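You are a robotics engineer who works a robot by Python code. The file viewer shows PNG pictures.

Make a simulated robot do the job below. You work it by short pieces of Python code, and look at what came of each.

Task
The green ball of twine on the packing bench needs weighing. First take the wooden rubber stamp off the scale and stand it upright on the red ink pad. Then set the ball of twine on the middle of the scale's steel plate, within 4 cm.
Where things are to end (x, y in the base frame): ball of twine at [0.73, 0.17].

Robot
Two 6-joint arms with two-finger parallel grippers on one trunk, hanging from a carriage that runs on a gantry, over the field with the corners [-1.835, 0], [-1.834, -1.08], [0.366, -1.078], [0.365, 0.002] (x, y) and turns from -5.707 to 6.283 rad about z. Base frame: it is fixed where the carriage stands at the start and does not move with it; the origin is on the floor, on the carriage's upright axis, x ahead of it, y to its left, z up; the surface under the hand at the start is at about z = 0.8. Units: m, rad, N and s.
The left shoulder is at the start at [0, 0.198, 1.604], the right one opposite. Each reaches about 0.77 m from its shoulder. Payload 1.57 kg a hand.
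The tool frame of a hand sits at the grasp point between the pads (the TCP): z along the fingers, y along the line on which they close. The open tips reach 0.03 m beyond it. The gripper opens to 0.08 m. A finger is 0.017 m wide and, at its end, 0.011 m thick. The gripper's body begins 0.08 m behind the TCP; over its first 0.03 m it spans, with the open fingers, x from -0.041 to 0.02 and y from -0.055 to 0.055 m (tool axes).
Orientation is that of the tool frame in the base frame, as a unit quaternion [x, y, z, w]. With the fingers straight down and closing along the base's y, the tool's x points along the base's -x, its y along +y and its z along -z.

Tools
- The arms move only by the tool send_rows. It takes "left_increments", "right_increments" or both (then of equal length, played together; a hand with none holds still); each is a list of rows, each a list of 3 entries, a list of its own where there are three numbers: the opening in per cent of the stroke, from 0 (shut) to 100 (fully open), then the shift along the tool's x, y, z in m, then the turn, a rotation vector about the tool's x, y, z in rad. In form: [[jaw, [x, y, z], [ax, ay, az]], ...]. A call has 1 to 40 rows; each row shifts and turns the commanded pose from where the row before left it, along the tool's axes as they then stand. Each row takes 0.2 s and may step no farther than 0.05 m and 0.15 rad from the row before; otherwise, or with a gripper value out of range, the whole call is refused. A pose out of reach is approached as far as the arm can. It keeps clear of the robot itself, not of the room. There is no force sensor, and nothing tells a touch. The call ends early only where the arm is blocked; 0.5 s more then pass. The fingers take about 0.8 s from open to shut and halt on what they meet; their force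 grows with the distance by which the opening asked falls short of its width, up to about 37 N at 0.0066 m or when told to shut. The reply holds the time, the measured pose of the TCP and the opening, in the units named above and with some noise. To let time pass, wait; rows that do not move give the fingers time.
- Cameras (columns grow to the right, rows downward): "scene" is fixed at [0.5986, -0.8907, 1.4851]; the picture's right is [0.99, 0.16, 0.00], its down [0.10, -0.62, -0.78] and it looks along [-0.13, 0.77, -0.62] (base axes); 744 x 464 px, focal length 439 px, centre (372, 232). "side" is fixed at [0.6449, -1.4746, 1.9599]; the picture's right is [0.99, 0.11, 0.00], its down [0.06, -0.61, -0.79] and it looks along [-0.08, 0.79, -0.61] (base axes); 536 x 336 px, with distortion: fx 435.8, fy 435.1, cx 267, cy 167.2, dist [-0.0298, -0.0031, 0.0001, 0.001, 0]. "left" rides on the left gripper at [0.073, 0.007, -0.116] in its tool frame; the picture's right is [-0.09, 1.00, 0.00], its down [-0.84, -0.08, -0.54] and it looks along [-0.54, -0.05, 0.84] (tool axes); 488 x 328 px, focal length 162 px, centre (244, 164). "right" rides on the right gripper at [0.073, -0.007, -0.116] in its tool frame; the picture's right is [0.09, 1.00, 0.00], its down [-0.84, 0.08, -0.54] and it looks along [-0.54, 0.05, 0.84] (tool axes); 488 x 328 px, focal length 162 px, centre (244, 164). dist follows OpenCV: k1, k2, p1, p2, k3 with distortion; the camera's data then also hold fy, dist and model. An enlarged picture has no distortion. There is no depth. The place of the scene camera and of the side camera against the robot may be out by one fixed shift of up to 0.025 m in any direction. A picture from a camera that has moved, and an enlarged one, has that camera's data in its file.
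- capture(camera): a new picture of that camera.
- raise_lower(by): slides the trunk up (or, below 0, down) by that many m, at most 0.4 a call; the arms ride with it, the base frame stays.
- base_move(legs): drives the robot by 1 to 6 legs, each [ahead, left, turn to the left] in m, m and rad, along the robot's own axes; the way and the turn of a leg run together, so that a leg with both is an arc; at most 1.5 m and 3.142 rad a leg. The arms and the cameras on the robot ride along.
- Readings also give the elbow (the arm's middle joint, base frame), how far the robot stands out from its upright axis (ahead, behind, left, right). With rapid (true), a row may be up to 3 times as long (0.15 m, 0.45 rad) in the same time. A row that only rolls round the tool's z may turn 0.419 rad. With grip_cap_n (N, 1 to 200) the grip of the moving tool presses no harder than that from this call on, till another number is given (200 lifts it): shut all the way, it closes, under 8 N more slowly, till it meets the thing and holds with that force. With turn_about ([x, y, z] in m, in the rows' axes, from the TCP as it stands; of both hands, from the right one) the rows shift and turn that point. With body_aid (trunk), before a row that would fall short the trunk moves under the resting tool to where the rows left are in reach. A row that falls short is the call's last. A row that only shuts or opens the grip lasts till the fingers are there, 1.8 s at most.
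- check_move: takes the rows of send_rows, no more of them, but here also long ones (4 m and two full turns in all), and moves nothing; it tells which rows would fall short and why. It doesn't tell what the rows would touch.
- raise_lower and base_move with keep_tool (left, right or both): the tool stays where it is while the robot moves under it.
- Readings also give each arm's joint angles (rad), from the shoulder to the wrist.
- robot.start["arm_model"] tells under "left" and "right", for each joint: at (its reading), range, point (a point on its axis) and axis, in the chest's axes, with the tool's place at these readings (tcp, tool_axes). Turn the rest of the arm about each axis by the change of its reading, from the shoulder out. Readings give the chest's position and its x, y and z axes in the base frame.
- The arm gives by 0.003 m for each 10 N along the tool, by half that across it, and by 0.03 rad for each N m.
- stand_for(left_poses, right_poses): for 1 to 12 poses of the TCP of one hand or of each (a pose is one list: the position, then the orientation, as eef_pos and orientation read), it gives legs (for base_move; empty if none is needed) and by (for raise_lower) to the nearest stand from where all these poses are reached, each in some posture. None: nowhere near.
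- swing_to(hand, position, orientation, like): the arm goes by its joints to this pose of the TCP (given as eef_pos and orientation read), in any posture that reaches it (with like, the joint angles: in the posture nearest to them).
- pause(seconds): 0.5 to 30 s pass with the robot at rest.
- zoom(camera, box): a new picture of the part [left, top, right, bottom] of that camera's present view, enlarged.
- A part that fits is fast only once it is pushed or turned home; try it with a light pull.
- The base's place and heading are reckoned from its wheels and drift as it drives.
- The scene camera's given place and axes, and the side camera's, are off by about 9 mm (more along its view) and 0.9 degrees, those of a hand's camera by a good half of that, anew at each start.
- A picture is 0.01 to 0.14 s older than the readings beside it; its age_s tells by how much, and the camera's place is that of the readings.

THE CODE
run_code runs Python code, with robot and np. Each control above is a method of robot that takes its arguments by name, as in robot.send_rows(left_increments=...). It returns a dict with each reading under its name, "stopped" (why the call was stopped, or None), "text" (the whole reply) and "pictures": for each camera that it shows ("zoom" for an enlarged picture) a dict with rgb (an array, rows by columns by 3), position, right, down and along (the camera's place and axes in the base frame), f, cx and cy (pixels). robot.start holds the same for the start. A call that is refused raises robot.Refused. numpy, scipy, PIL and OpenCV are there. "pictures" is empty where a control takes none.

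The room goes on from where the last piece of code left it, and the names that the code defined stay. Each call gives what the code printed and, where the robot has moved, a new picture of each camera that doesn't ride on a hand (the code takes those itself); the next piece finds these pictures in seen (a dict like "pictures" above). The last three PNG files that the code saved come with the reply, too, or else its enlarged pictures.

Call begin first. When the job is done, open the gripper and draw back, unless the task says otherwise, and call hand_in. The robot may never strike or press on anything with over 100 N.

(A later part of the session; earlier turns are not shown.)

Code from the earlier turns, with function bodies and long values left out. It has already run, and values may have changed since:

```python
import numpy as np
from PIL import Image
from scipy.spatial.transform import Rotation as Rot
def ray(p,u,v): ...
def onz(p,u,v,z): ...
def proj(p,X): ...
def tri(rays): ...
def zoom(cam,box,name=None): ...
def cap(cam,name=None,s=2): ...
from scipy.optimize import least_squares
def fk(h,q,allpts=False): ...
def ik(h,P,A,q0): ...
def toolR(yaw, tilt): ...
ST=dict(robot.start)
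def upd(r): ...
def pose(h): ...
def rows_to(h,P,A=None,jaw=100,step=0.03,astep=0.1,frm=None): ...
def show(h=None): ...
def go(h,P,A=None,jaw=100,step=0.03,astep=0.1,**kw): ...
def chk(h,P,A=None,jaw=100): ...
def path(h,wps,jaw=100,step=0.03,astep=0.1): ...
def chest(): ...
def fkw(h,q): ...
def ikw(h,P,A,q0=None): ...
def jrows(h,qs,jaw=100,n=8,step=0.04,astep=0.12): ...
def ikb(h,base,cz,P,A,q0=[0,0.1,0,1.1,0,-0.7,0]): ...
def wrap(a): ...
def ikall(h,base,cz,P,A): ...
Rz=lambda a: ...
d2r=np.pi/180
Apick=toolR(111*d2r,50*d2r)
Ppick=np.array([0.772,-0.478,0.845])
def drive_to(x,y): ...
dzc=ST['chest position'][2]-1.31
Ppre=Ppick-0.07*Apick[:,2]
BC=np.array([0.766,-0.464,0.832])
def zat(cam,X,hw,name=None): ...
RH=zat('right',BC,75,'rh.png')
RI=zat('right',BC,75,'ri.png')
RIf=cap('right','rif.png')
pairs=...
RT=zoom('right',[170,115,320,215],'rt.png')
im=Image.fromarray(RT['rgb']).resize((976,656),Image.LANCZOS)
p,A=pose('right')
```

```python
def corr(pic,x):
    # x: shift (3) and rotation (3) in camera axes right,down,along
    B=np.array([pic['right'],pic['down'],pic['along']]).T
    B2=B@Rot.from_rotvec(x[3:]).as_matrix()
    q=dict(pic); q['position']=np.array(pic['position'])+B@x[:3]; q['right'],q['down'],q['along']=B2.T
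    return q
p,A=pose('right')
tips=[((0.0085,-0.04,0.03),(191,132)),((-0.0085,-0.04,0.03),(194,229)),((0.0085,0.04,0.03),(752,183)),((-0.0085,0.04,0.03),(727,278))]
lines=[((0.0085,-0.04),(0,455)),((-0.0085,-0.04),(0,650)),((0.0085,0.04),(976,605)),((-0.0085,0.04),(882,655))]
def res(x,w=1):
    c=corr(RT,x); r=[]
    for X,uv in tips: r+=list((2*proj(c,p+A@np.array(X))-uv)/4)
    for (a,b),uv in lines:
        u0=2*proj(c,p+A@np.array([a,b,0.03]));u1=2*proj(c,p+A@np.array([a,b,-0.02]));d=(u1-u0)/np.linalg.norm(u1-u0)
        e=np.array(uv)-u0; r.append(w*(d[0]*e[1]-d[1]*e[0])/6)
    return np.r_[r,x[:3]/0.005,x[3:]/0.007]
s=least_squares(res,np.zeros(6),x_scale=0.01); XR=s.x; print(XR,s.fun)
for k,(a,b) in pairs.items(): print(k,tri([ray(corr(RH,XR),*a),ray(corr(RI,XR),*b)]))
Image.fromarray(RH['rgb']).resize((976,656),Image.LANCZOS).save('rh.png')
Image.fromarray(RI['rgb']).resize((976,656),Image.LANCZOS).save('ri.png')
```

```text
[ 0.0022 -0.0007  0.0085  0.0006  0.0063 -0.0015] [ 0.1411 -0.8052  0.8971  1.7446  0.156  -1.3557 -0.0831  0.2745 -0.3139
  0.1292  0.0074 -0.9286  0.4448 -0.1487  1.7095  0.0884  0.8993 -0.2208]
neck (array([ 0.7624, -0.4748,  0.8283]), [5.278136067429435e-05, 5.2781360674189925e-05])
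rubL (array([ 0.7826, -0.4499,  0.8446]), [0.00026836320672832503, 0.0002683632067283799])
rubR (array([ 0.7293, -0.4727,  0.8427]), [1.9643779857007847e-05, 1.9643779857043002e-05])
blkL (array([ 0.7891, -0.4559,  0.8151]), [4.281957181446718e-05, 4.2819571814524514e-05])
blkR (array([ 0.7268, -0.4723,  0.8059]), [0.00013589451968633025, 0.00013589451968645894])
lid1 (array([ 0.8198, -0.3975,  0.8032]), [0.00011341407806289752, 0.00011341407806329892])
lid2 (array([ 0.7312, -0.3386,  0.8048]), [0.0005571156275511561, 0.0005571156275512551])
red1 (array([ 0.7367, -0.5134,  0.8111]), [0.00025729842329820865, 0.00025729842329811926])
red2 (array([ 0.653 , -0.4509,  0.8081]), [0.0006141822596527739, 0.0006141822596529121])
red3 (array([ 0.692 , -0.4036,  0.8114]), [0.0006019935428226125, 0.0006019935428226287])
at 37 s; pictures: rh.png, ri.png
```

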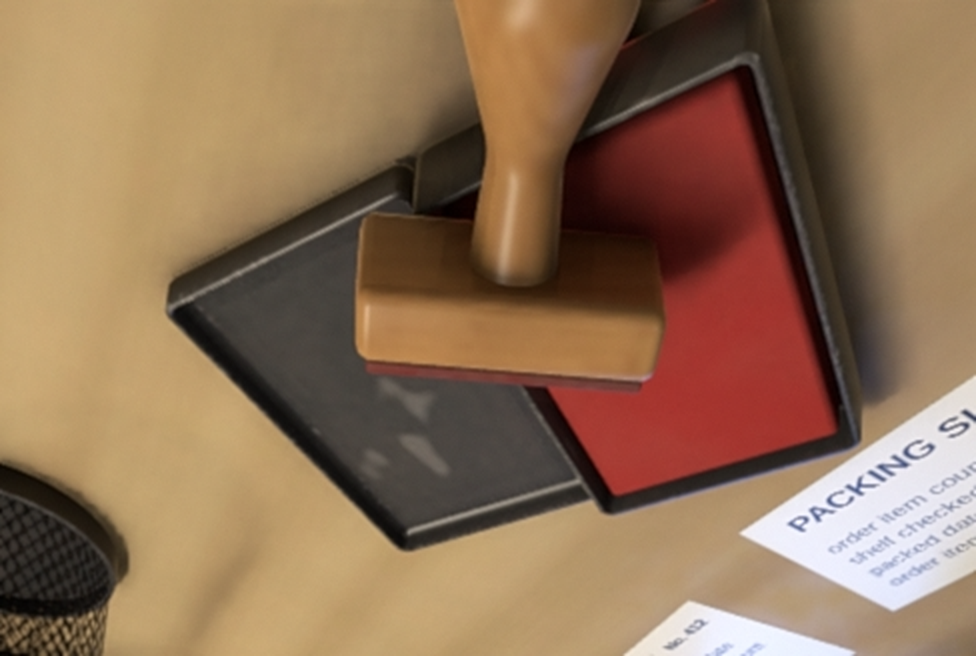

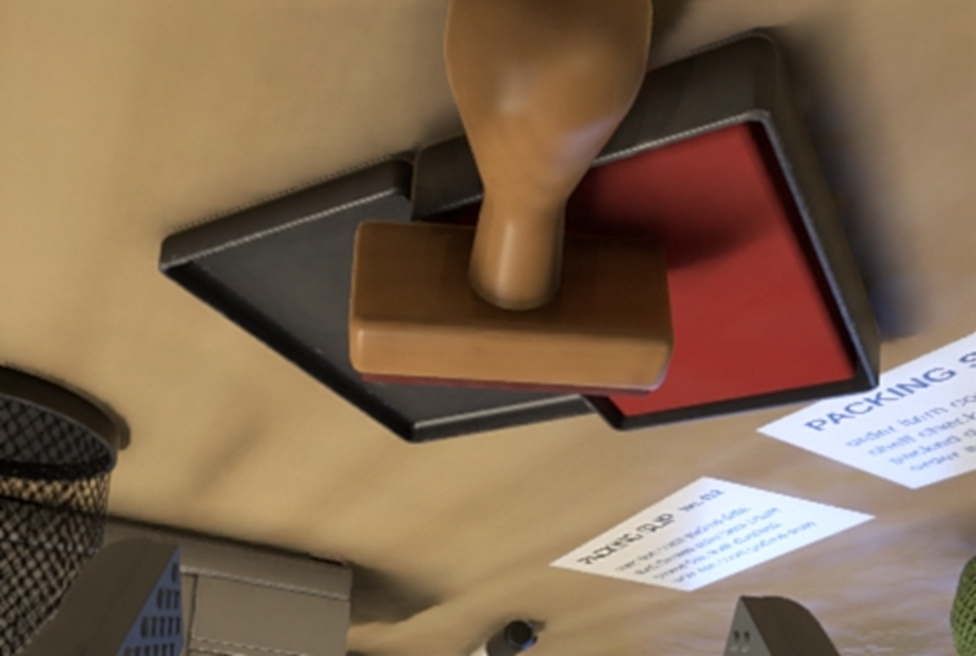

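```python
obsH=[((1,-1,1),(362,213)),((-1,-1,1),(657,241)),((1,1,1),(356,291)),((-1,1,1),(666,316)),((1,1,-1),(358,357)),((-1,1,-1),(654,378))]
obsI=[((1,-1,1),(356,221)),((-1,-1,1),(665,240)),((1,1,1),(349,318)),((-1,1,1),(674,338)),((1,1,-1),(351,372)),((-1,1,-1),(663,391))]
# stamp axes: b (long), c (across), a (towards the knob)
def SR(yaw,dl,roll): return Rz(yaw)@Rot.from_euler('y',roll).as_matrix()@Rot.from_euler('x',np.pi/2+dl).as_matrix()
def resS(x,views):
    R=SR(*x[3:6]); r=[]
    for pic,obs,kn in views:
        for s,uv in obs: r+=list((2*proj(pic,x[:3]+R@(np.array(s)*x[6:9]/2))-uv)/3)
        if kn is not None: r+=list((proj(kn[0],x[:3]+R[:,2]*x[9])-kn[1])/1.5)
    return np.r_[r,(x[6]-0.06)/0.002,(x[7]-0.029)/0.003,(x[9]-0.052)/0.003]
views=[(corr(RH,XR),obsH,None),(corr(RI,XR),obsI,(corr(RIf,XR),np.array([256.5,55.5])))]
s=least_squares(resS,[0.76,-0.467,0.83,0.37,0.3,0,0.06,0.029,0.016,0.052],args=(views,),x_scale=0.01); XS=s.x
print(XS,np.degrees(XS[3:6]),np.abs(s.fun).max()); RS=SR(*XS[3:6]); print(RS,'knob',XS[:3]+RS[:,2]*XS[9])
```

```text
[ 0.7586 -0.4653  0.8281  0.3687  0.3567 -0.0409  0.0624  0.0284  0.0126
  0.0528] [21.1221 20.437  -2.3413] 1.1793735742249776
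[[ 0.932   0.0901  0.351 ]
 [ 0.3601 -0.3395 -0.869 ]
 [ 0.0409  0.9363 -0.3489]] knob [ 0.7771 -0.5112  0.8097]
at 37 s; pictures: none, as the robot has not moved
```

```python
def graspS(XS,phi=60*d2r,Ta=0.0005,Tc=-0.004):
    R=SR(*XS[3:6]); z=-np.cos(phi)*R[:,2]-np.sin(phi)*R[:,1]; y=-R[:,0]; A=np.array([np.cross(y,z),y,z]).T
    return XS[:3]+Ta*R[:,2]+Tc*R[:,1]-0.03*z,A
Pg,Ag=graspS(XS); print(Pg,Ag,ikw('right',Pg,Ag))
Pp=Pg-0.03*Ag[:,2]+[0,0,0.005]
chk('right',Pp,Ag)
go('right',Pp,Ag,step=0.015); show('right')
RJ=zat('right',XS[:3],75); Image.fromarray(RJ['rgb']).resize((976,656),Image.LANCZOS).save('rj.png')
RJf=cap('right','rjf.png')
S6=zoom('side',[300,220,390,280],'s5.png')
for sgn in [(1,-1,1),(-1,-1,1),(1,1,1),(-1,1,1),(1,1,-1),(-1,1,-1)]:
    print(sgn,2*proj(corr(RJ,XR),XS[:3]+RS@(np.array(sgn)*XS[6:9]/2)))
```

```text
[ 0.766  -0.4862  0.8433] [[ 0.2589 -0.932  -0.2535]
 [-0.5828 -0.3601  0.7285]
 [-0.7703 -0.0409 -0.6364]] (array([ 0.6407,  0.318 ,  0.    ,  1.0477, -2.235 ,  1.2032,  1.5526]), 5.3605548472921954e-11)
every row is in reach
right [ 0.774  -0.5082  0.8687] z [-0.2545  0.7272 -0.6375] y [-0.9321 -0.3601 -0.0386] open 0.08 q [0.707, 0.267, 0.0, 1.236, -2.265, 1.342, 1.621]
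base [0.3532, -0.8052, 1.287] chest [0.3519, -0.804, 1.3444] clock 38.3 stopped None
(1, -1, 1) [293.2164 217.4357]
(-1, -1, 1) [654.0434 251.6768]
(1, 1, 1) [270.4404 352.583 ]
(-1, 1, 1) [659.5414 386.5413]
(1, 1, -1) [277.4202 397.6536]
(-1, 1, -1) [642.2941 428.5966]
at 38 s; pictures: scene, side, rj.png, rjf.png, s5.png
```

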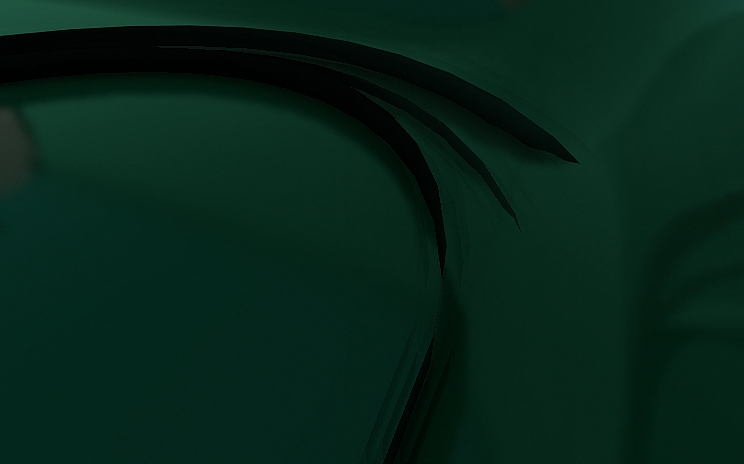

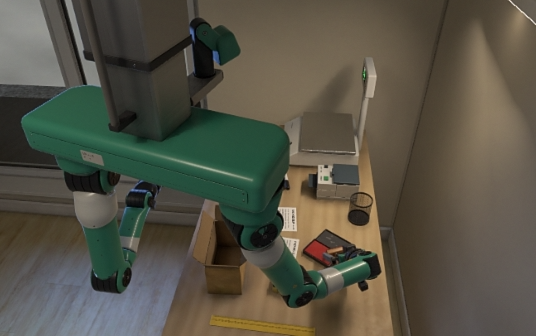

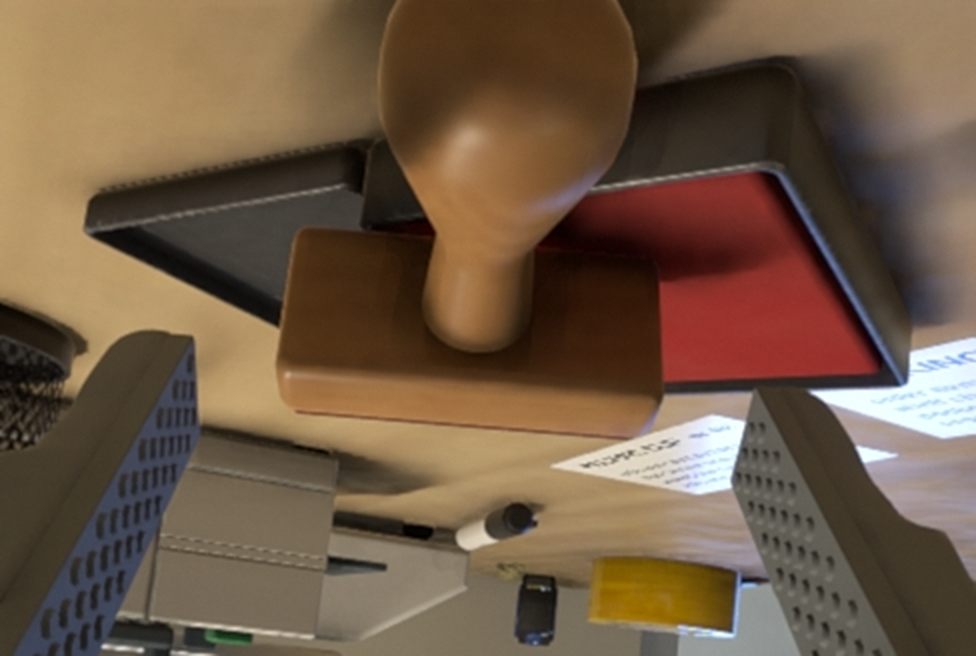

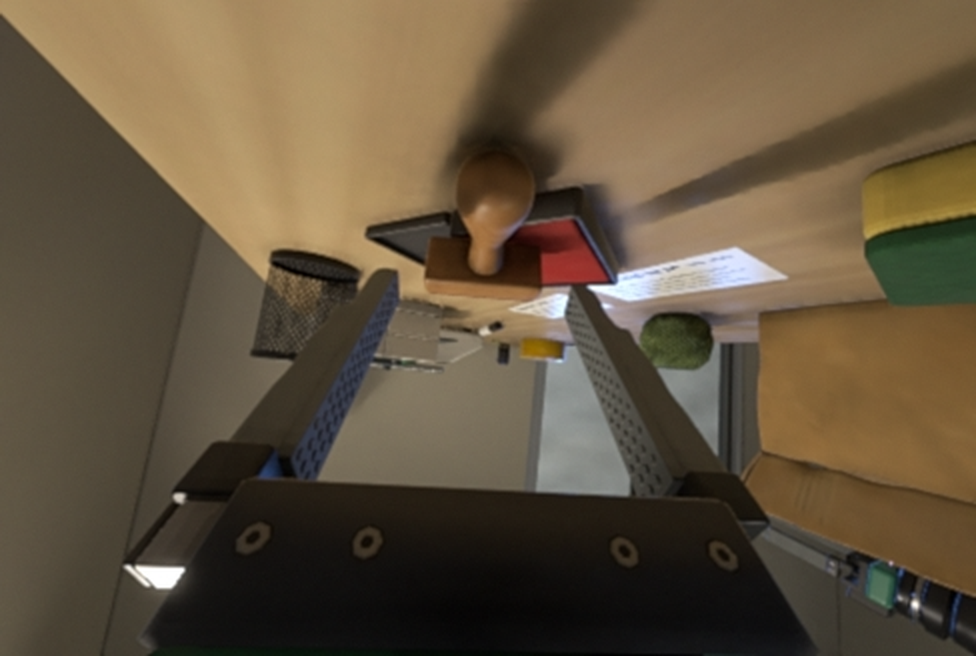

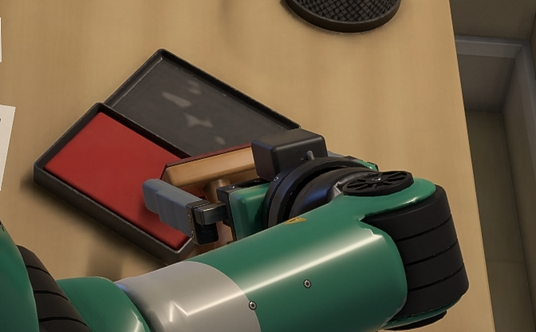

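```python
obsJ=[((1,-1,1),(294,227)),((-1,-1,1),(658,260)),((1,1,1),(276,372)),((-1,1,1),(664,404)),((1,1,-1),(283,409)),((-1,1,-1),(650,438))]
views.append((corr(RJ,XR),obsJ,(corr(RJf,XR),np.array([495/2,187/2]))))
s=least_squares(resS,XS,args=(views,),x_scale=0.01); XS=s.x
print(XS,np.degrees(XS[3:6]),np.abs(s.fun).max()); RS=SR(*XS[3:6]); print('knob',XS[:3]+RS[:,2]*XS[9])
H_,I_,J_=corr(RH,XR),corr(RI,XR),corr(RJ,XR)
PADF={'lid1':((168,306),(160,264),(85,230)),'red1':((748,66),(757,121),(772,173)),'red2':((836,432),(856,375),(882,372)),'rim1':((757,55),(765,113),(780,165))}
for k,v in PADF.items(): print(k,tri([ray(c,u[0]/2,u[1]/2) for c,u in zip((H_,I_,J_),v)]))
Pg,Ag=graspS(XS,Ta=0.001,Tc=-0.003); print(Pg,Ag)
```

```text
[ 0.7595 -0.4685  0.8306  0.363   0.3507 -0.0463  0.0614  0.0285  0.012
  0.0529] [20.8003 20.0925 -2.6502] 2.7155443167979834
knob [ 0.7779 -0.5146  0.8125]
lid1 (array([ 0.8199, -0.4017,  0.8064]), [0.0003043516642478309, 0.000834286704593989, 0.0006924749236575352])
red1 (array([ 0.7381, -0.5158,  0.814 ]), [0.0007072467593135029, 0.0005923037551043115, 0.0010280286243048822])
red2 (array([ 0.6564, -0.4551,  0.8118]), [0.001196863973471769, 0.0006678109305746159, 0.001131935622536302])
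rim1 (array([ 0.7378, -0.5174,  0.8134]), [0.0004843228914414386, 0.0005279319701405443, 0.0007794593969712478])
[ 0.767  -0.4902  0.8467] [[ 0.261  -0.9338 -0.2447]
 [-0.5871 -0.3547  0.7276]
 [-0.7663 -0.0462 -0.6409]]
at 38 s; pictures: none, as the robot has not moved
```

```python
Pg2=np.array([0.7666,-0.4890,0.8458])
go('right',Pg2,Ag,step=0.008); show('right')
RK=zoom('right',[170,95,320,195]); Image.fromarray(RK['rgb']).resize((976,656),Image.LANCZOS).save('rk.png')
S7=zoom('side',[300,220,390,280]); Image.fromarray(S7['rgb']).resize((1072,664),Image.LANCZOS).save('s5.png')
for sgn in [(1,-1,1),(-1,-1,1),(1,1,1),(-1,1,1),(1,1,-1),(-1,1,-1)]:
    print(sgn,2*proj(corr(RK,XR),XS[:3]+RS@(np.array(sgn)*XS[6:9]/2)))
```

```text
right [ 0.7669 -0.488   0.8438] z [-0.2406  0.7256 -0.6447] y [-0.935  -0.3516 -0.0467] open 0.08 q [0.637, 0.307, 0.0, 1.082, -2.255, 1.206, 1.58]
base [0.3532, -0.8052, 1.287] chest [0.3518, -0.8039, 1.3444] clock 39.8 stopped None
(1, -1, 1) [262.8695 246.1564]
(-1, -1, 1) [682.9567 283.2765]
(1, 1, 1) [232.476  418.3378]
(-1, 1, 1) [692.3509 454.8152]
(1, 1, -1) [243.0257 459.4425]
(-1, 1, -1) [670.6628 492.472 ]
at 40 s; pictures: scene, side, rk.png, s5.png
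```

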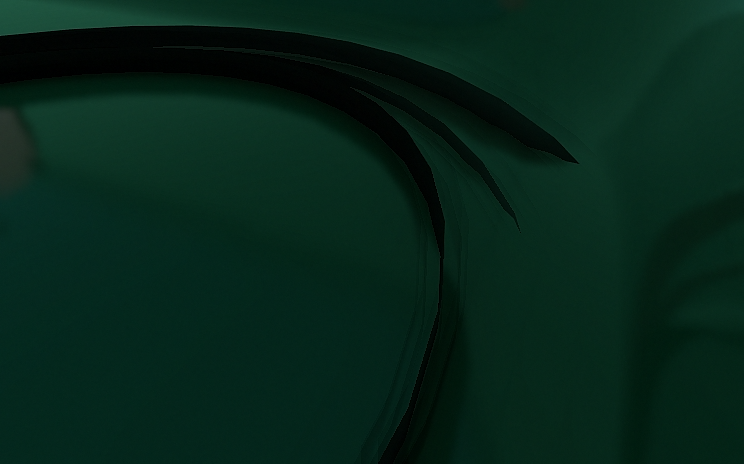

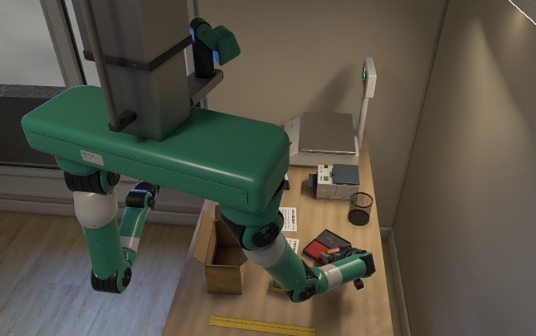

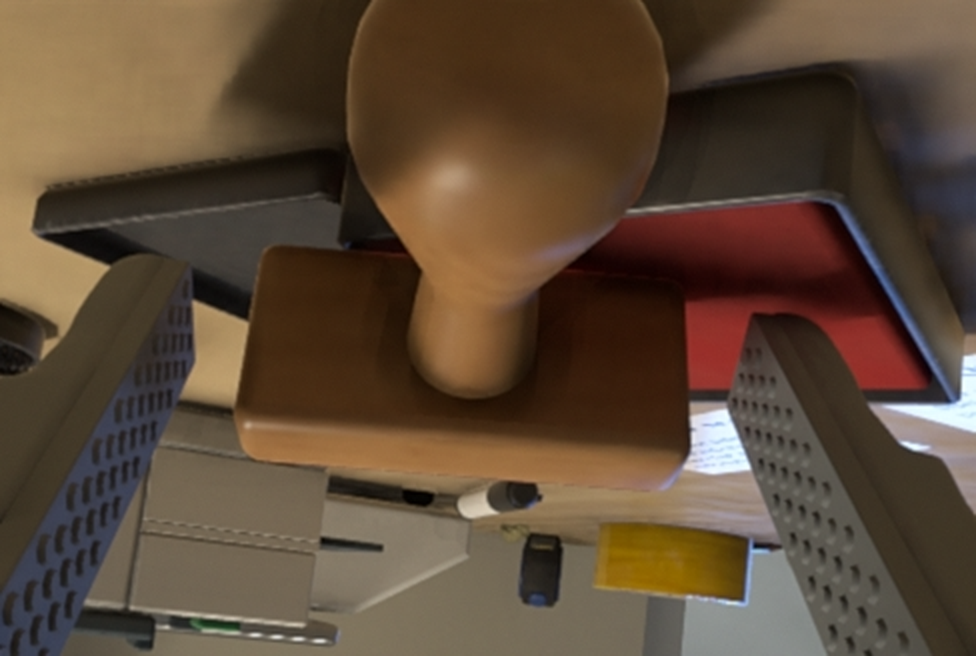

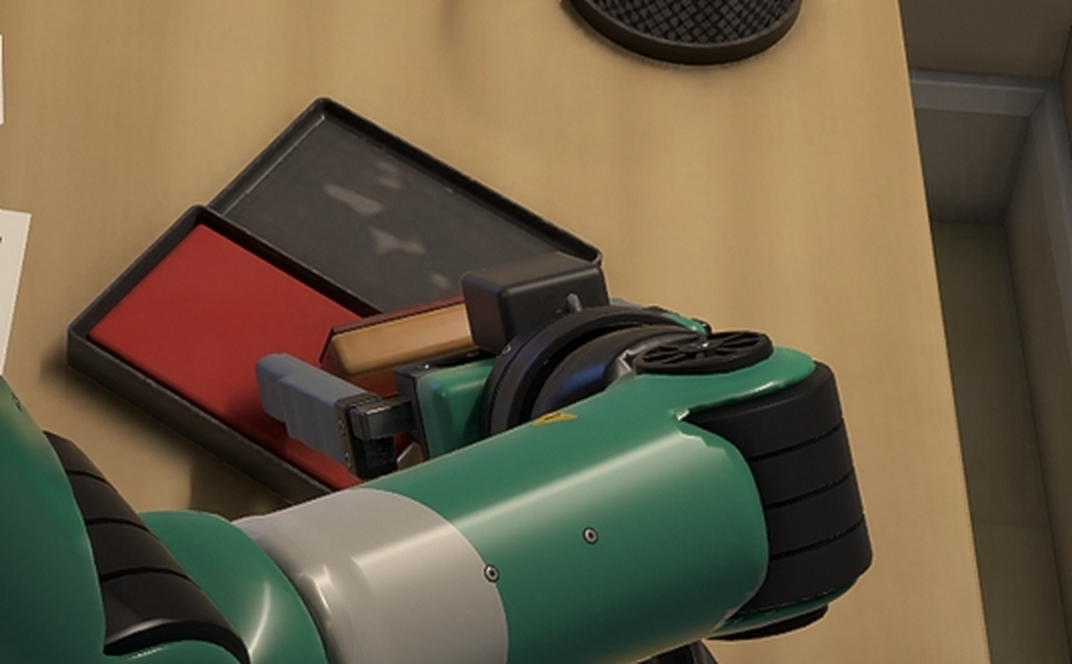

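```python
upd(robot.send_rows(right_increments=[[86,[0,0,0],[0,0,0]]]))
upd(robot.send_rows(right_increments=[[0,[0,0,0],[0,0,0]]],grip_cap_n=30)); 
upd(robot.pause(seconds=0.5)); show('right')
GP=pose('right')
RL=zoom('right',[170,95,320,195]); Image.fromarray(RL['rgb']).resize((976,656),Image.LANCZOS).save('rl.png')
p,A=pose('right')
go('right',p+[0,0,0.025],A,jaw=0,step=0.008); show('right')
RM=zoom('right',[170,95,320,195]); Image.fromarray(RM['rgb']).resize((976,656),Image.LANCZOS).save('rm.png')
S8=zoom('side',[300,220,390,280],'s5.png')
```

```text
right [ 0.7669 -0.4879  0.8438] z [-0.2406  0.7256 -0.6447] y [-0.935  -0.3516 -0.0467] open 0.0612 q [0.637, 0.307, 0.0, 1.082, -2.255, 1.206, 1.58]
base [0.3532, -0.8052, 1.287] chest [0.3519, -0.804, 1.3444] clock 41.6 stopped None
right [ 0.7673 -0.4882  0.8705] z [-0.2406  0.7256 -0.6447] y [-0.935  -0.3516 -0.0467] open 0.0612 q [0.639, 0.281, 0.0, 1.229, -2.286, 1.285, 1.677]
base [0.3532, -0.8052, 1.287] chest [0.3518, -0.804, 1.3444] clock 43.0 stopped None
at 43 s; pictures: scene, side, rl.png, rm.png, s5.png
```

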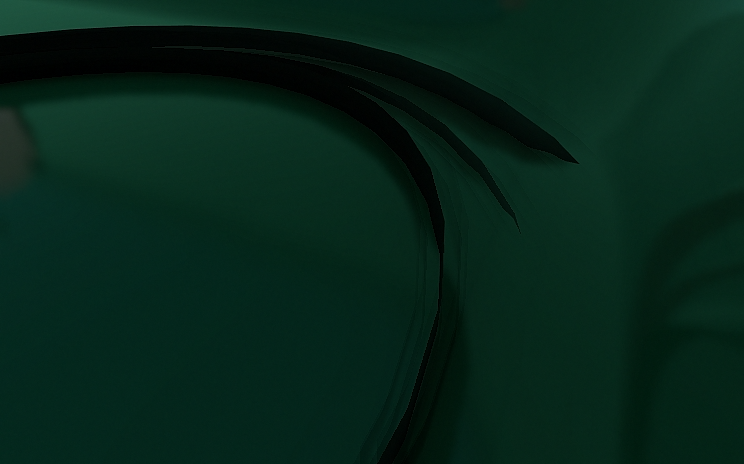

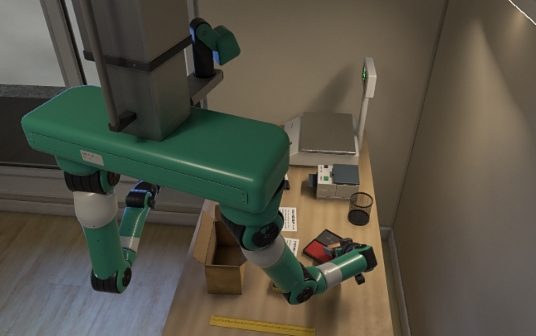

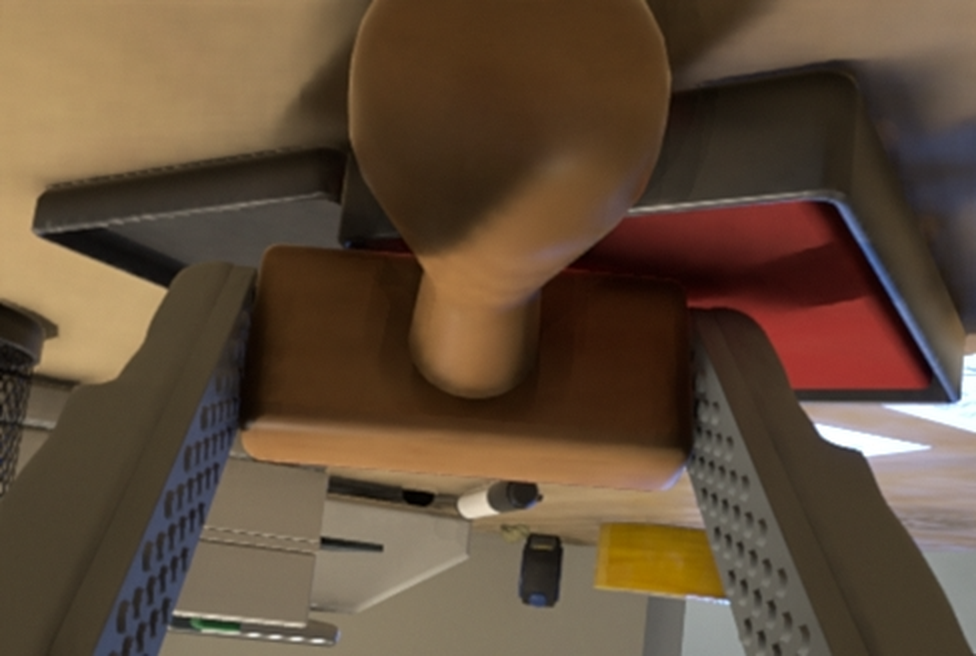

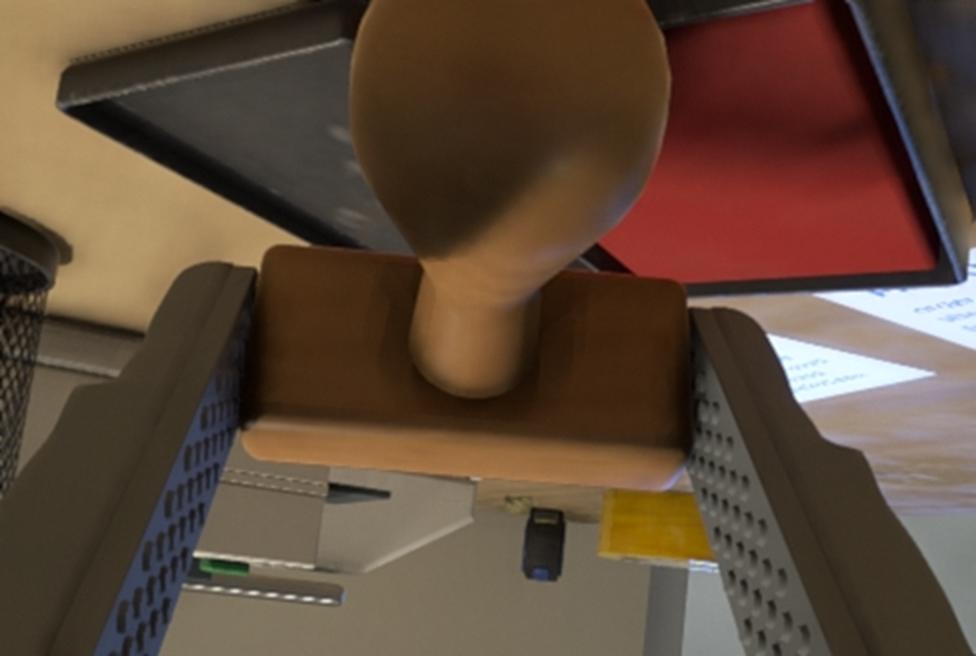

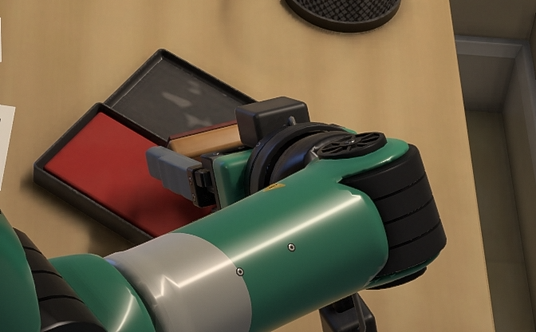

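```python
Rst=GP[1].T@RS; pst=GP[1].T@(XS[:3]-GP[0])   # stamp in tool frame
print(Rst,pst)
PADC=np.array([0.716,-0.461,0.813])
def placepose(head,h=0.0,c=PADC):
    # stamp upright; tool heading 'head'
    for sg in (1,-1):
        R=Rz(head+sg*np.pi/2); A=R@Rst.T
        if A[:2,2]@[np.cos(head),np.sin(head)]>0: break
    return c+[0,0,0.011+h]-A@pst,A
for hd in (53,60,66):
    Pl,Al=placepose(hd*d2r); print(hd,Pl,Al[:,2],Al[:,0])
    for cz in (1.30,1.344):
        sol=ikall('right',ST['robot x, y, heading'],cz,Pl,Al); print('  ',cz,sol)
        c,C=chest(); c=c.copy(); c[2]=cz
        if sol: 
            pts=fk('right',sol[0],True)[2]; print('    elbow',c+C@pts[3],'fore',c+C@pts[4],'wrist',c+C@pts[5])
```

```text
[[-0.0018 -0.4955  0.8686]
 [-1.     -0.0016 -0.003 ]
 [ 0.0029 -0.8686 -0.4955]] [-0.0034  0.0007  0.0244]
53 [ 0.7038 -0.4762  0.839 ] [ 0.5204  0.6954 -0.4955] [0.2997 0.3946 0.8686]
   1.3 [array([-0.1 , -0.11,  0.  ,  1.64, -0.7 , -0.64, -2.3 ]), array([-0.1 , -0.11,  0.  ,  1.63,  2.44,  0.64,  0.84])]
    elbow [ 0.5432 -0.8604  0.9953] fore [ 0.5569 -0.7879  0.9589] wrist [ 0.5864 -0.6309  0.9523]
   1.344 [array([-0.1 , -0.07,  0.  ,  1.4 , -0.92, -0.51, -2.04]), array([-0.1 , -0.07,  0.  ,  1.4 ,  2.22,  0.51,  1.1 ])]
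    elbow [ 0.5455 -0.8484  1.0395] fore [ 0.5576 -0.7844  0.9892] wrist [ 0.5862 -0.6318  0.951 ]
60 [ 0.7057 -0.4776  0.839 ] [ 0.4318  0.7537 -0.4955] [0.2494 0.4282 0.8686]
   1.3 [array([ 0.01, -0.14,  0.  ,  1.66, -0.41, -0.52, -2.66]), array([ 0.01, -0.14,  0.  ,  1.66,  2.73,  0.52,  0.48])]
    elbow [ 0.5405 -0.8691  0.9954] fore [ 0.562  -0.7989  0.9583] wrist [ 0.6086 -0.6461  0.9502]
   1.344 [array([ 0.01, -0.1 ,  0.  ,  1.43, -0.62, -0.35, -2.43]), array([ 0.01, -0.1 ,  0.  ,  1.43,  2.52,  0.35,  0.71])]
    elbow [ 0.5441 -0.8574  1.0393] fore [ 0.5631 -0.7952  0.9889] wrist [ 0.6084 -0.6467  0.9508]
66 [ 0.7075 -0.4786  0.839 ] [ 0.3507  0.7947 -0.4955] [0.2032 0.4519 0.8686]
   1.3 []
   1.344 []
at 43 s; pictures: none, as the robot has not moved
```

```python
print('sponge top corner',tri([ray(corr(RIf,XR),843/2,207/2),ray(corr(RJf,XR),889/2,303/2)]),tri([ray(corr(RIf,XR),806/2,135/2),ray(corr(RJf,XR),865/2,241/2)]))
Pl,Al=placepose(59*d2r)
q0=np.array(ST['right_joint angles'])
qa,e=ikw('right',Pl+[0,0,0.025],Al,[0,-0.1,0,1.43,-0.62,-0.35,-2.43]); print(qa,e)
for s in np.linspace(0,1,11):
    q=q0+(qa-q0)*s; p,A=fkw('right',q)
    print(round(s,1),'tcp',p,'knob',p+A@(pst+Rst[:,2]*0.053),'cam',p+A@[0.085,0,-0.116],'up',(A@Rst)[:,2])
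```

```text
sponge top corner (array([ 0.5754, -0.5652,  0.8286]), [0.00030067210538917724, 0.0003006721053891086]) (array([ 0.658 , -0.5804,  0.8235]), [0.00011039762372885412, 0.00011039762372878667])
[-0.0048 -0.1254  0.      1.5633 -0.5258 -0.4547 -2.5283] 1.428154296760002e-10
0.0 tcp [ 0.7674 -0.4873  0.8699] knob [ 0.7785 -0.5142  0.8385] cam [ 0.8175 -0.6217  0.8799] up [ 0.3487 -0.8723 -0.3427]
0.1 tcp [ 0.756  -0.4491  0.8988] knob [ 0.7802 -0.4643  0.867 ] cam [ 0.8261 -0.5745  0.8907] up [ 0.5881 -0.6919 -0.4188]
0.2 tcp [ 0.7483 -0.4225  0.929 ] knob [ 0.7824 -0.429   0.904 ] cam [ 0.8302 -0.5401  0.9169] up [ 0.7556 -0.5549 -0.3481]
0.3 tcp [ 0.7451 -0.4069  0.9558] knob [ 0.7853 -0.4103  0.9418] cam [ 0.829  -0.5235  0.9499] up [ 0.8374 -0.5139 -0.1862]
0.4 tcp [ 0.7461 -0.401   0.9751] knob [ 0.7884 -0.4063  0.9733] cam [ 0.822  -0.523   0.9815] up [ 0.8279 -0.5608  0.0121]
0.5 tcp [ 0.7497 -0.4027  0.984 ] knob [ 0.7902 -0.4124  0.9935] cam [ 0.8085 -0.532   1.0065] up [ 0.7335 -0.6441  0.2171]
0.6 tcp [ 0.7533 -0.4101  0.9805] knob [ 0.7889 -0.4232  1.0002] cam [ 0.7893 -0.5427  1.0231] up [ 0.5786 -0.6976  0.4227]
0.7 tcp [ 0.7536 -0.4218  0.9646] knob [ 0.7828 -0.4343  0.9932] cam [ 0.7659 -0.5487  1.031 ] up [ 0.4017 -0.6672  0.6273]
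0.8 tcp [ 0.7474 -0.4367  0.9377] knob [ 0.7701 -0.4435  0.9733] cam [ 0.7397 -0.5469  1.0298] up [ 0.2404 -0.5276  0.8147]
0.9 tcp [ 0.7319 -0.455   0.9029] knob [ 0.7487 -0.4514  0.942 ] cam [ 0.7105 -0.5384  1.0181] up [ 0.1113 -0.2899  0.9506]
1.0 tcp [ 0.7055 -0.4774  0.864 ] knob [ 0.716 -0.461  0.902] cam [ 0.6757 -0.5279  0.9953] up [ 0. -0.  1.]
at 43 s; pictures: none, as the robot has not moved
```

```python
upd(robot.raise_lower(by=0.05))
for s in (0.28,0.55,1.0):
    q=q0+(qa-q0)*s; p,A=fkw('right',q)
    upd(robot.swing_to(hand='right',position=p.tolist(),orientation=Rot.from_matrix(A).as_quat().tolist(),like=q.tolist()))
    show('right')
    if ST['right_opening']<0.055 or ST['stopped']: break
RN=zoom('right',[170,95,320,195]); Image.fromarray(RN['rgb']).resize((976,656),Image.LANCZOS).save('rn.png')
RNf=cap('right','rnf.png')
S9=zoom('side',[290,210,380,280],'s5.png')
```

```text
right [ 0.7458 -0.4118  1.0003] z [-0.0525  0.976  -0.2115] y [-0.3804 -0.2154 -0.8994] open 0.0612 q [0.466, 0.166, 0.0, 1.323, -1.789, 0.806, 0.494]
base [0.3532, -0.8052, 1.287] chest [0.3519, -0.8057, 1.3927] clock 46.1 stopped None
right [ 0.7518 -0.4074  1.0327] z [ 0.2526  0.9674 -0.0172] y [ 0.3361 -0.1043 -0.936 ] open 0.0612 q [0.29, 0.052, 0.0, 1.417, -1.326, 0.33, -0.623]
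base [0.3532, -0.8052, 1.287] chest [0.3519, -0.8057, 1.3927] clock 47.8 stopped None
Traceback (most recent call last):
  File "code36", line 5, in <module>
    upd(robot.swing_to(hand='right',position=p.tolist(),orientation=Rot.from_matrix(A).as_quat().tolist(),like=q.tolist()))
        ~~~~~~~~~~~~~~^^^^^^^^^^^^^^^^^^^^^^^^^^^^^^^^^^^^^^^^^^^^^^^^^^^^^^^^^^^^^^^^^^^^^^^^^^^^^^^^^^^^^^^^^^^^^^^^^^^^
Refused: it found no way there; nothing moved
at 48 s; pictures: scene, side
```

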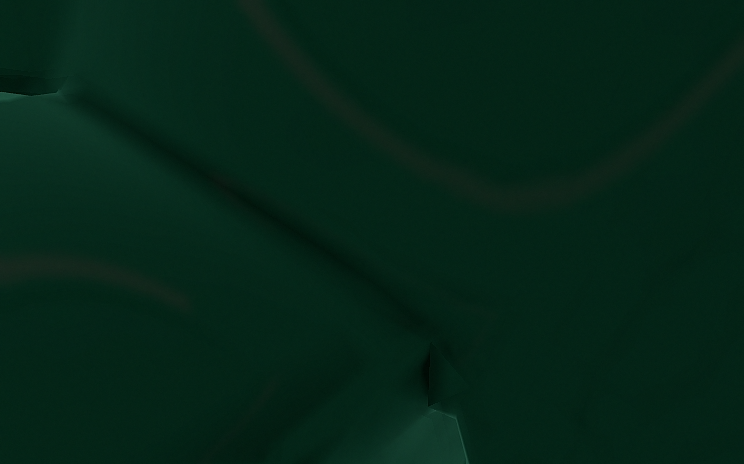

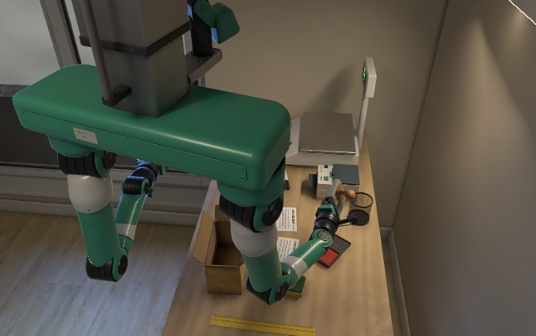

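```python
rows,wps=jrows('right',[qa],jaw=0,n=12)
print(len(rows),robot.check_move(right_increments=rows)['text'])
for hd in (50,54,59):
    P_,A_=placepose(hd*d2r,0.08)
    print(hd,ikall('right',ST['robot x, y, heading'],ST['chest position'][2],P_,A_))
    print(robot.check_move(right_increments=rows_to('right',P_,A_,0))['text'])
```

```text
15 every row is in reach
50 [array([-0.14, -0.09,  0.  ,  1.55, -0.83, -0.67, -2.13]), array([-0.14, -0.09,  0.  ,  1.55,  2.31,  0.67,  1.01])]
right hand would fall short: row 7, 8, 9, 10, 11, 12, 13 (row 7: joint 4 at its end (1 is at the shoulder); short by 0.005 m and 0.052 rad; another posture of the arm reaches the last pose; with body_aid the robot looks for a place from which the rows are in reach)
54 [array([-0.09, -0.11,  0.  ,  1.58, -0.72, -0.58, -2.28]), array([-0.09, -0.11,  0.  ,  1.58,  2.42,  0.58,  0.86])]
right hand would fall short: row 8, 9, 10, 11, 12, 13 (row 8: joint 4 at its end (1 is at the shoulder); short by 0.006 m and 0.052 rad; another posture of the arm reaches the last pose; with body_aid the robot looks for a place from which the rows are in reach)
59 [array([-0.01, -0.13,  0.  ,  1.6 , -0.51, -0.48, -2.55]), array([-0.01, -0.13,  0.  ,  1.6 ,  2.63,  0.48,  0.6 ])]
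right hand would fall short: row 10, 11, 12, 13 (row 10: joint 4 at its end (1 is at the shoulder); short by 0.01 m and 0.105 rad; another posture of the arm reaches the last pose; with body_aid the robot looks for a place from which the rows are in reach)
at 48 s; pictures: scene, side
```

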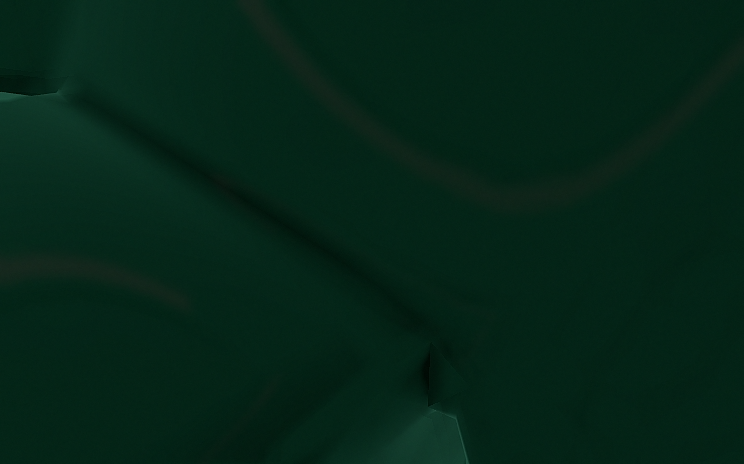

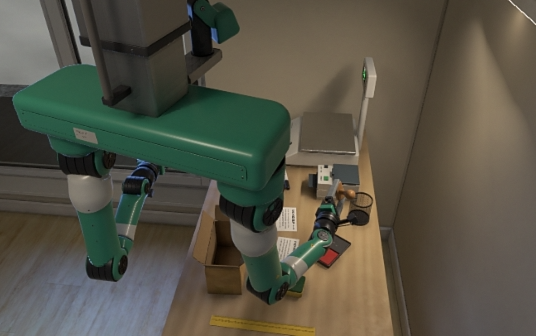

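```python
r=upd(robot.send_rows(right_increments=rows)); print(r['text'][:300]); show('right')
RN=zoom('right',[170,95,320,195]); Image.fromarray(RN['rgb']).resize((976,656),Image.LANCZOS).save('rn.png')
RNf=cap('right','rnf.png')
S9=zoom('side',[290,210,380,280],'s5.png')
p,A=pose('right'); print('block',p+A@pst,'up',(A@Rst)[:,2])
```

```text
clock: 51.4
left_eef_pos: [0.1733, -0.3514, 1.1238]
left_orientation: [-0.519, 0.539, 0.458, 0.479]
left_opening: 0.0798
left_joint angles: [0.257, -0.297, 0.0, 2.25, 0.017, -0.503, -0.014]
left_elbow: [0.1573, -0.8056, 1.0938]
right_eef_pos: [0.7052, -0.4771, 0.9126]
right_orientation: [0.75, 0.428
right [ 0.7052 -0.4771  0.9126] z [ 0.4419  0.7497 -0.4926] y [ 0.8612 -0.5082 -0.0009] open 0.0612 q [0.0, -0.126, 0.0, 1.567, -0.508, -0.452, -2.552]
base [0.3532, -0.8052, 1.287] chest [0.3519, -0.8057, 1.3927] clock 51.4 stopped None
block [ 0.7157 -0.4606  0.8977] up [-0.0035 -0.0018  1.    ]
at 51 s; pictures: scene, side, rn.png, rnf.png, s5.png
```

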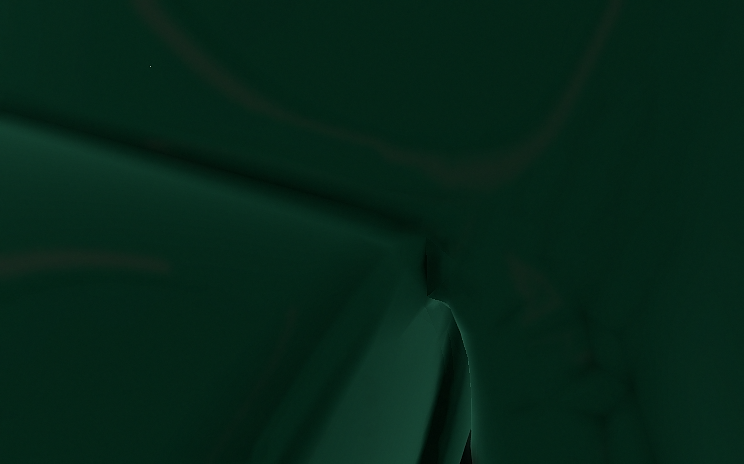

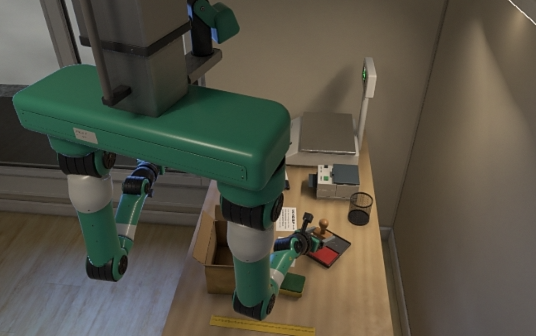

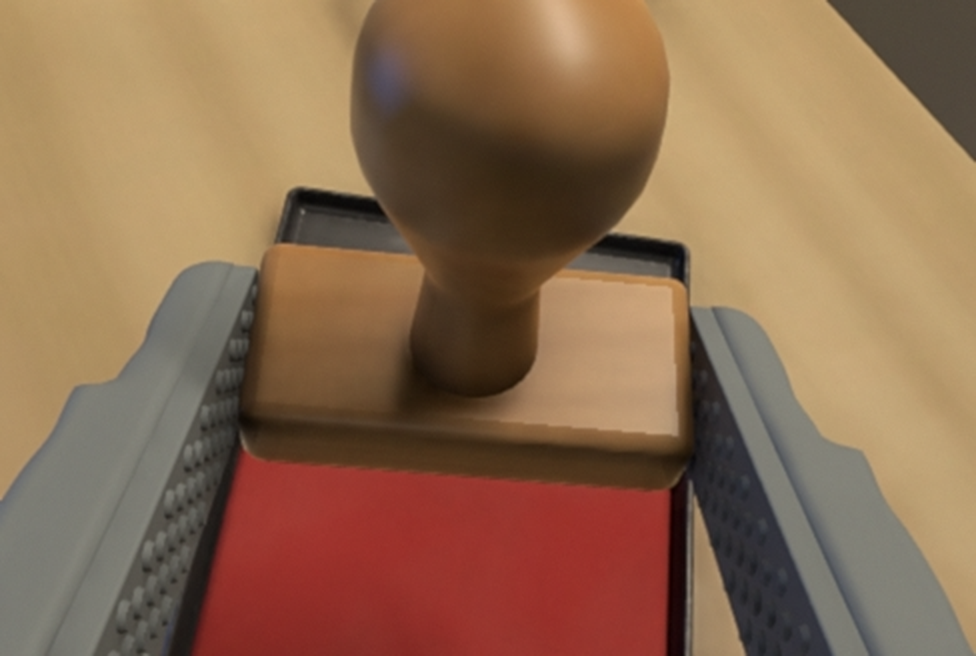

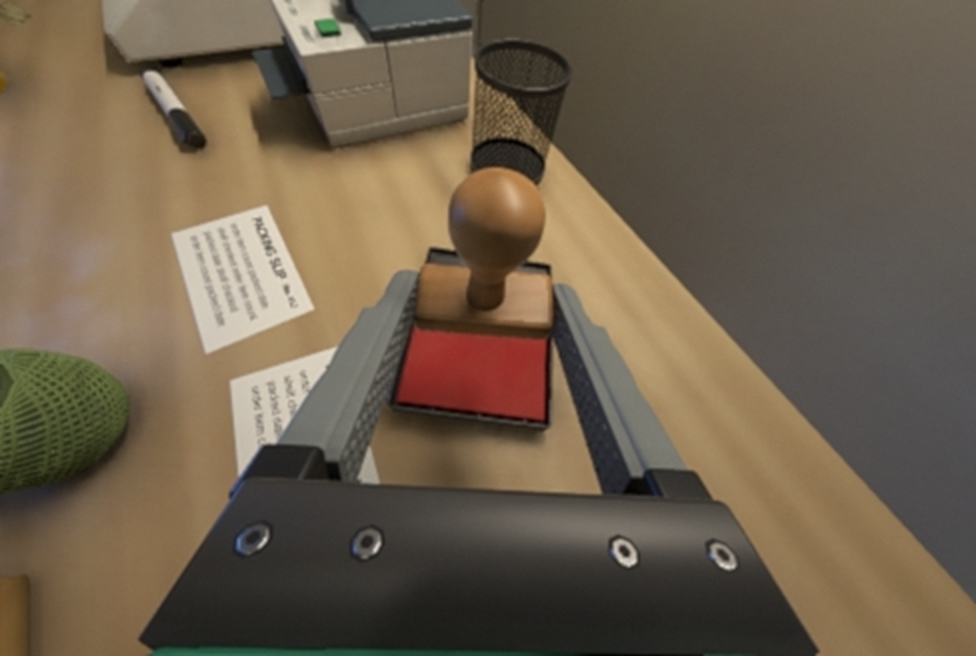

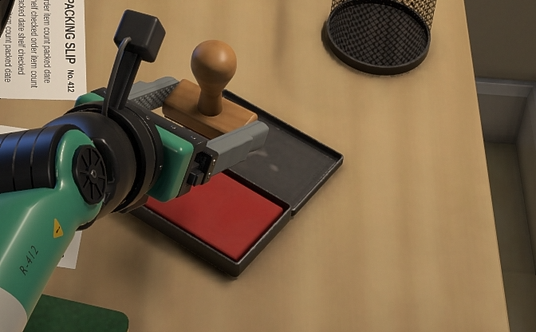

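```python
N_=corr(RNf,XR)
print('red2',onz(N_,398/2,404/2,0.813),tri([ray(N_,398/2,404/2),ray(H_,418,216),ray(J_,441,186)]))
print('red1',onz(N_,544/2,421/2,0.813),tri([ray(N_,544/2,421/2),ray(H_,374,33),ray(J_,386,86.5)]))
upd(robot.raise_lower(by=-0.05)); show('right')
RO=zoom('right',[160,105,320,213]); Image.fromarray(RO['rgb']).resize((976,656),Image.LANCZOS).save('ro.png')
ROf=cap('right','rof.png')
S10=zoom('side',[285,215,375,285]); Image.fromarray(S10['rgb']).resize((1072,664),Image.LANCZOS).save('s5.png')
p,A=pose('right'); print('block',p+A@pst,'up',(A@Rst)[:,2])
```

```text
red2 [ 0.6616 -0.4607  0.813 ] (array([ 0.6615, -0.4606,  0.8157]), [0.0008620191056602528, 0.002190995251551145, 0.001493218978379584])
red1 [ 0.7422 -0.514   0.813 ] (array([ 0.7395, -0.5159,  0.8156]), [0.002468708149971868, 0.0003497568021765006, 0.002125896621396684])
right [ 0.7057 -0.4769  0.8643] z [ 0.4379  0.75   -0.4957] y [ 0.8625 -0.506  -0.0038] open 0.0612 q [0.002, -0.122, 0.0, 1.553, -0.518, -0.442, -2.541]
base [0.3532, -0.8052, 1.287] chest [0.3512, -0.8047, 1.3462] clock 52.6 stopped None
block [ 0.7161 -0.4604  0.8493] up [ 0.0007 -0.0002  1.    ]
at 53 s; pictures: scene, side, ro.png, rof.png, s5.png
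```

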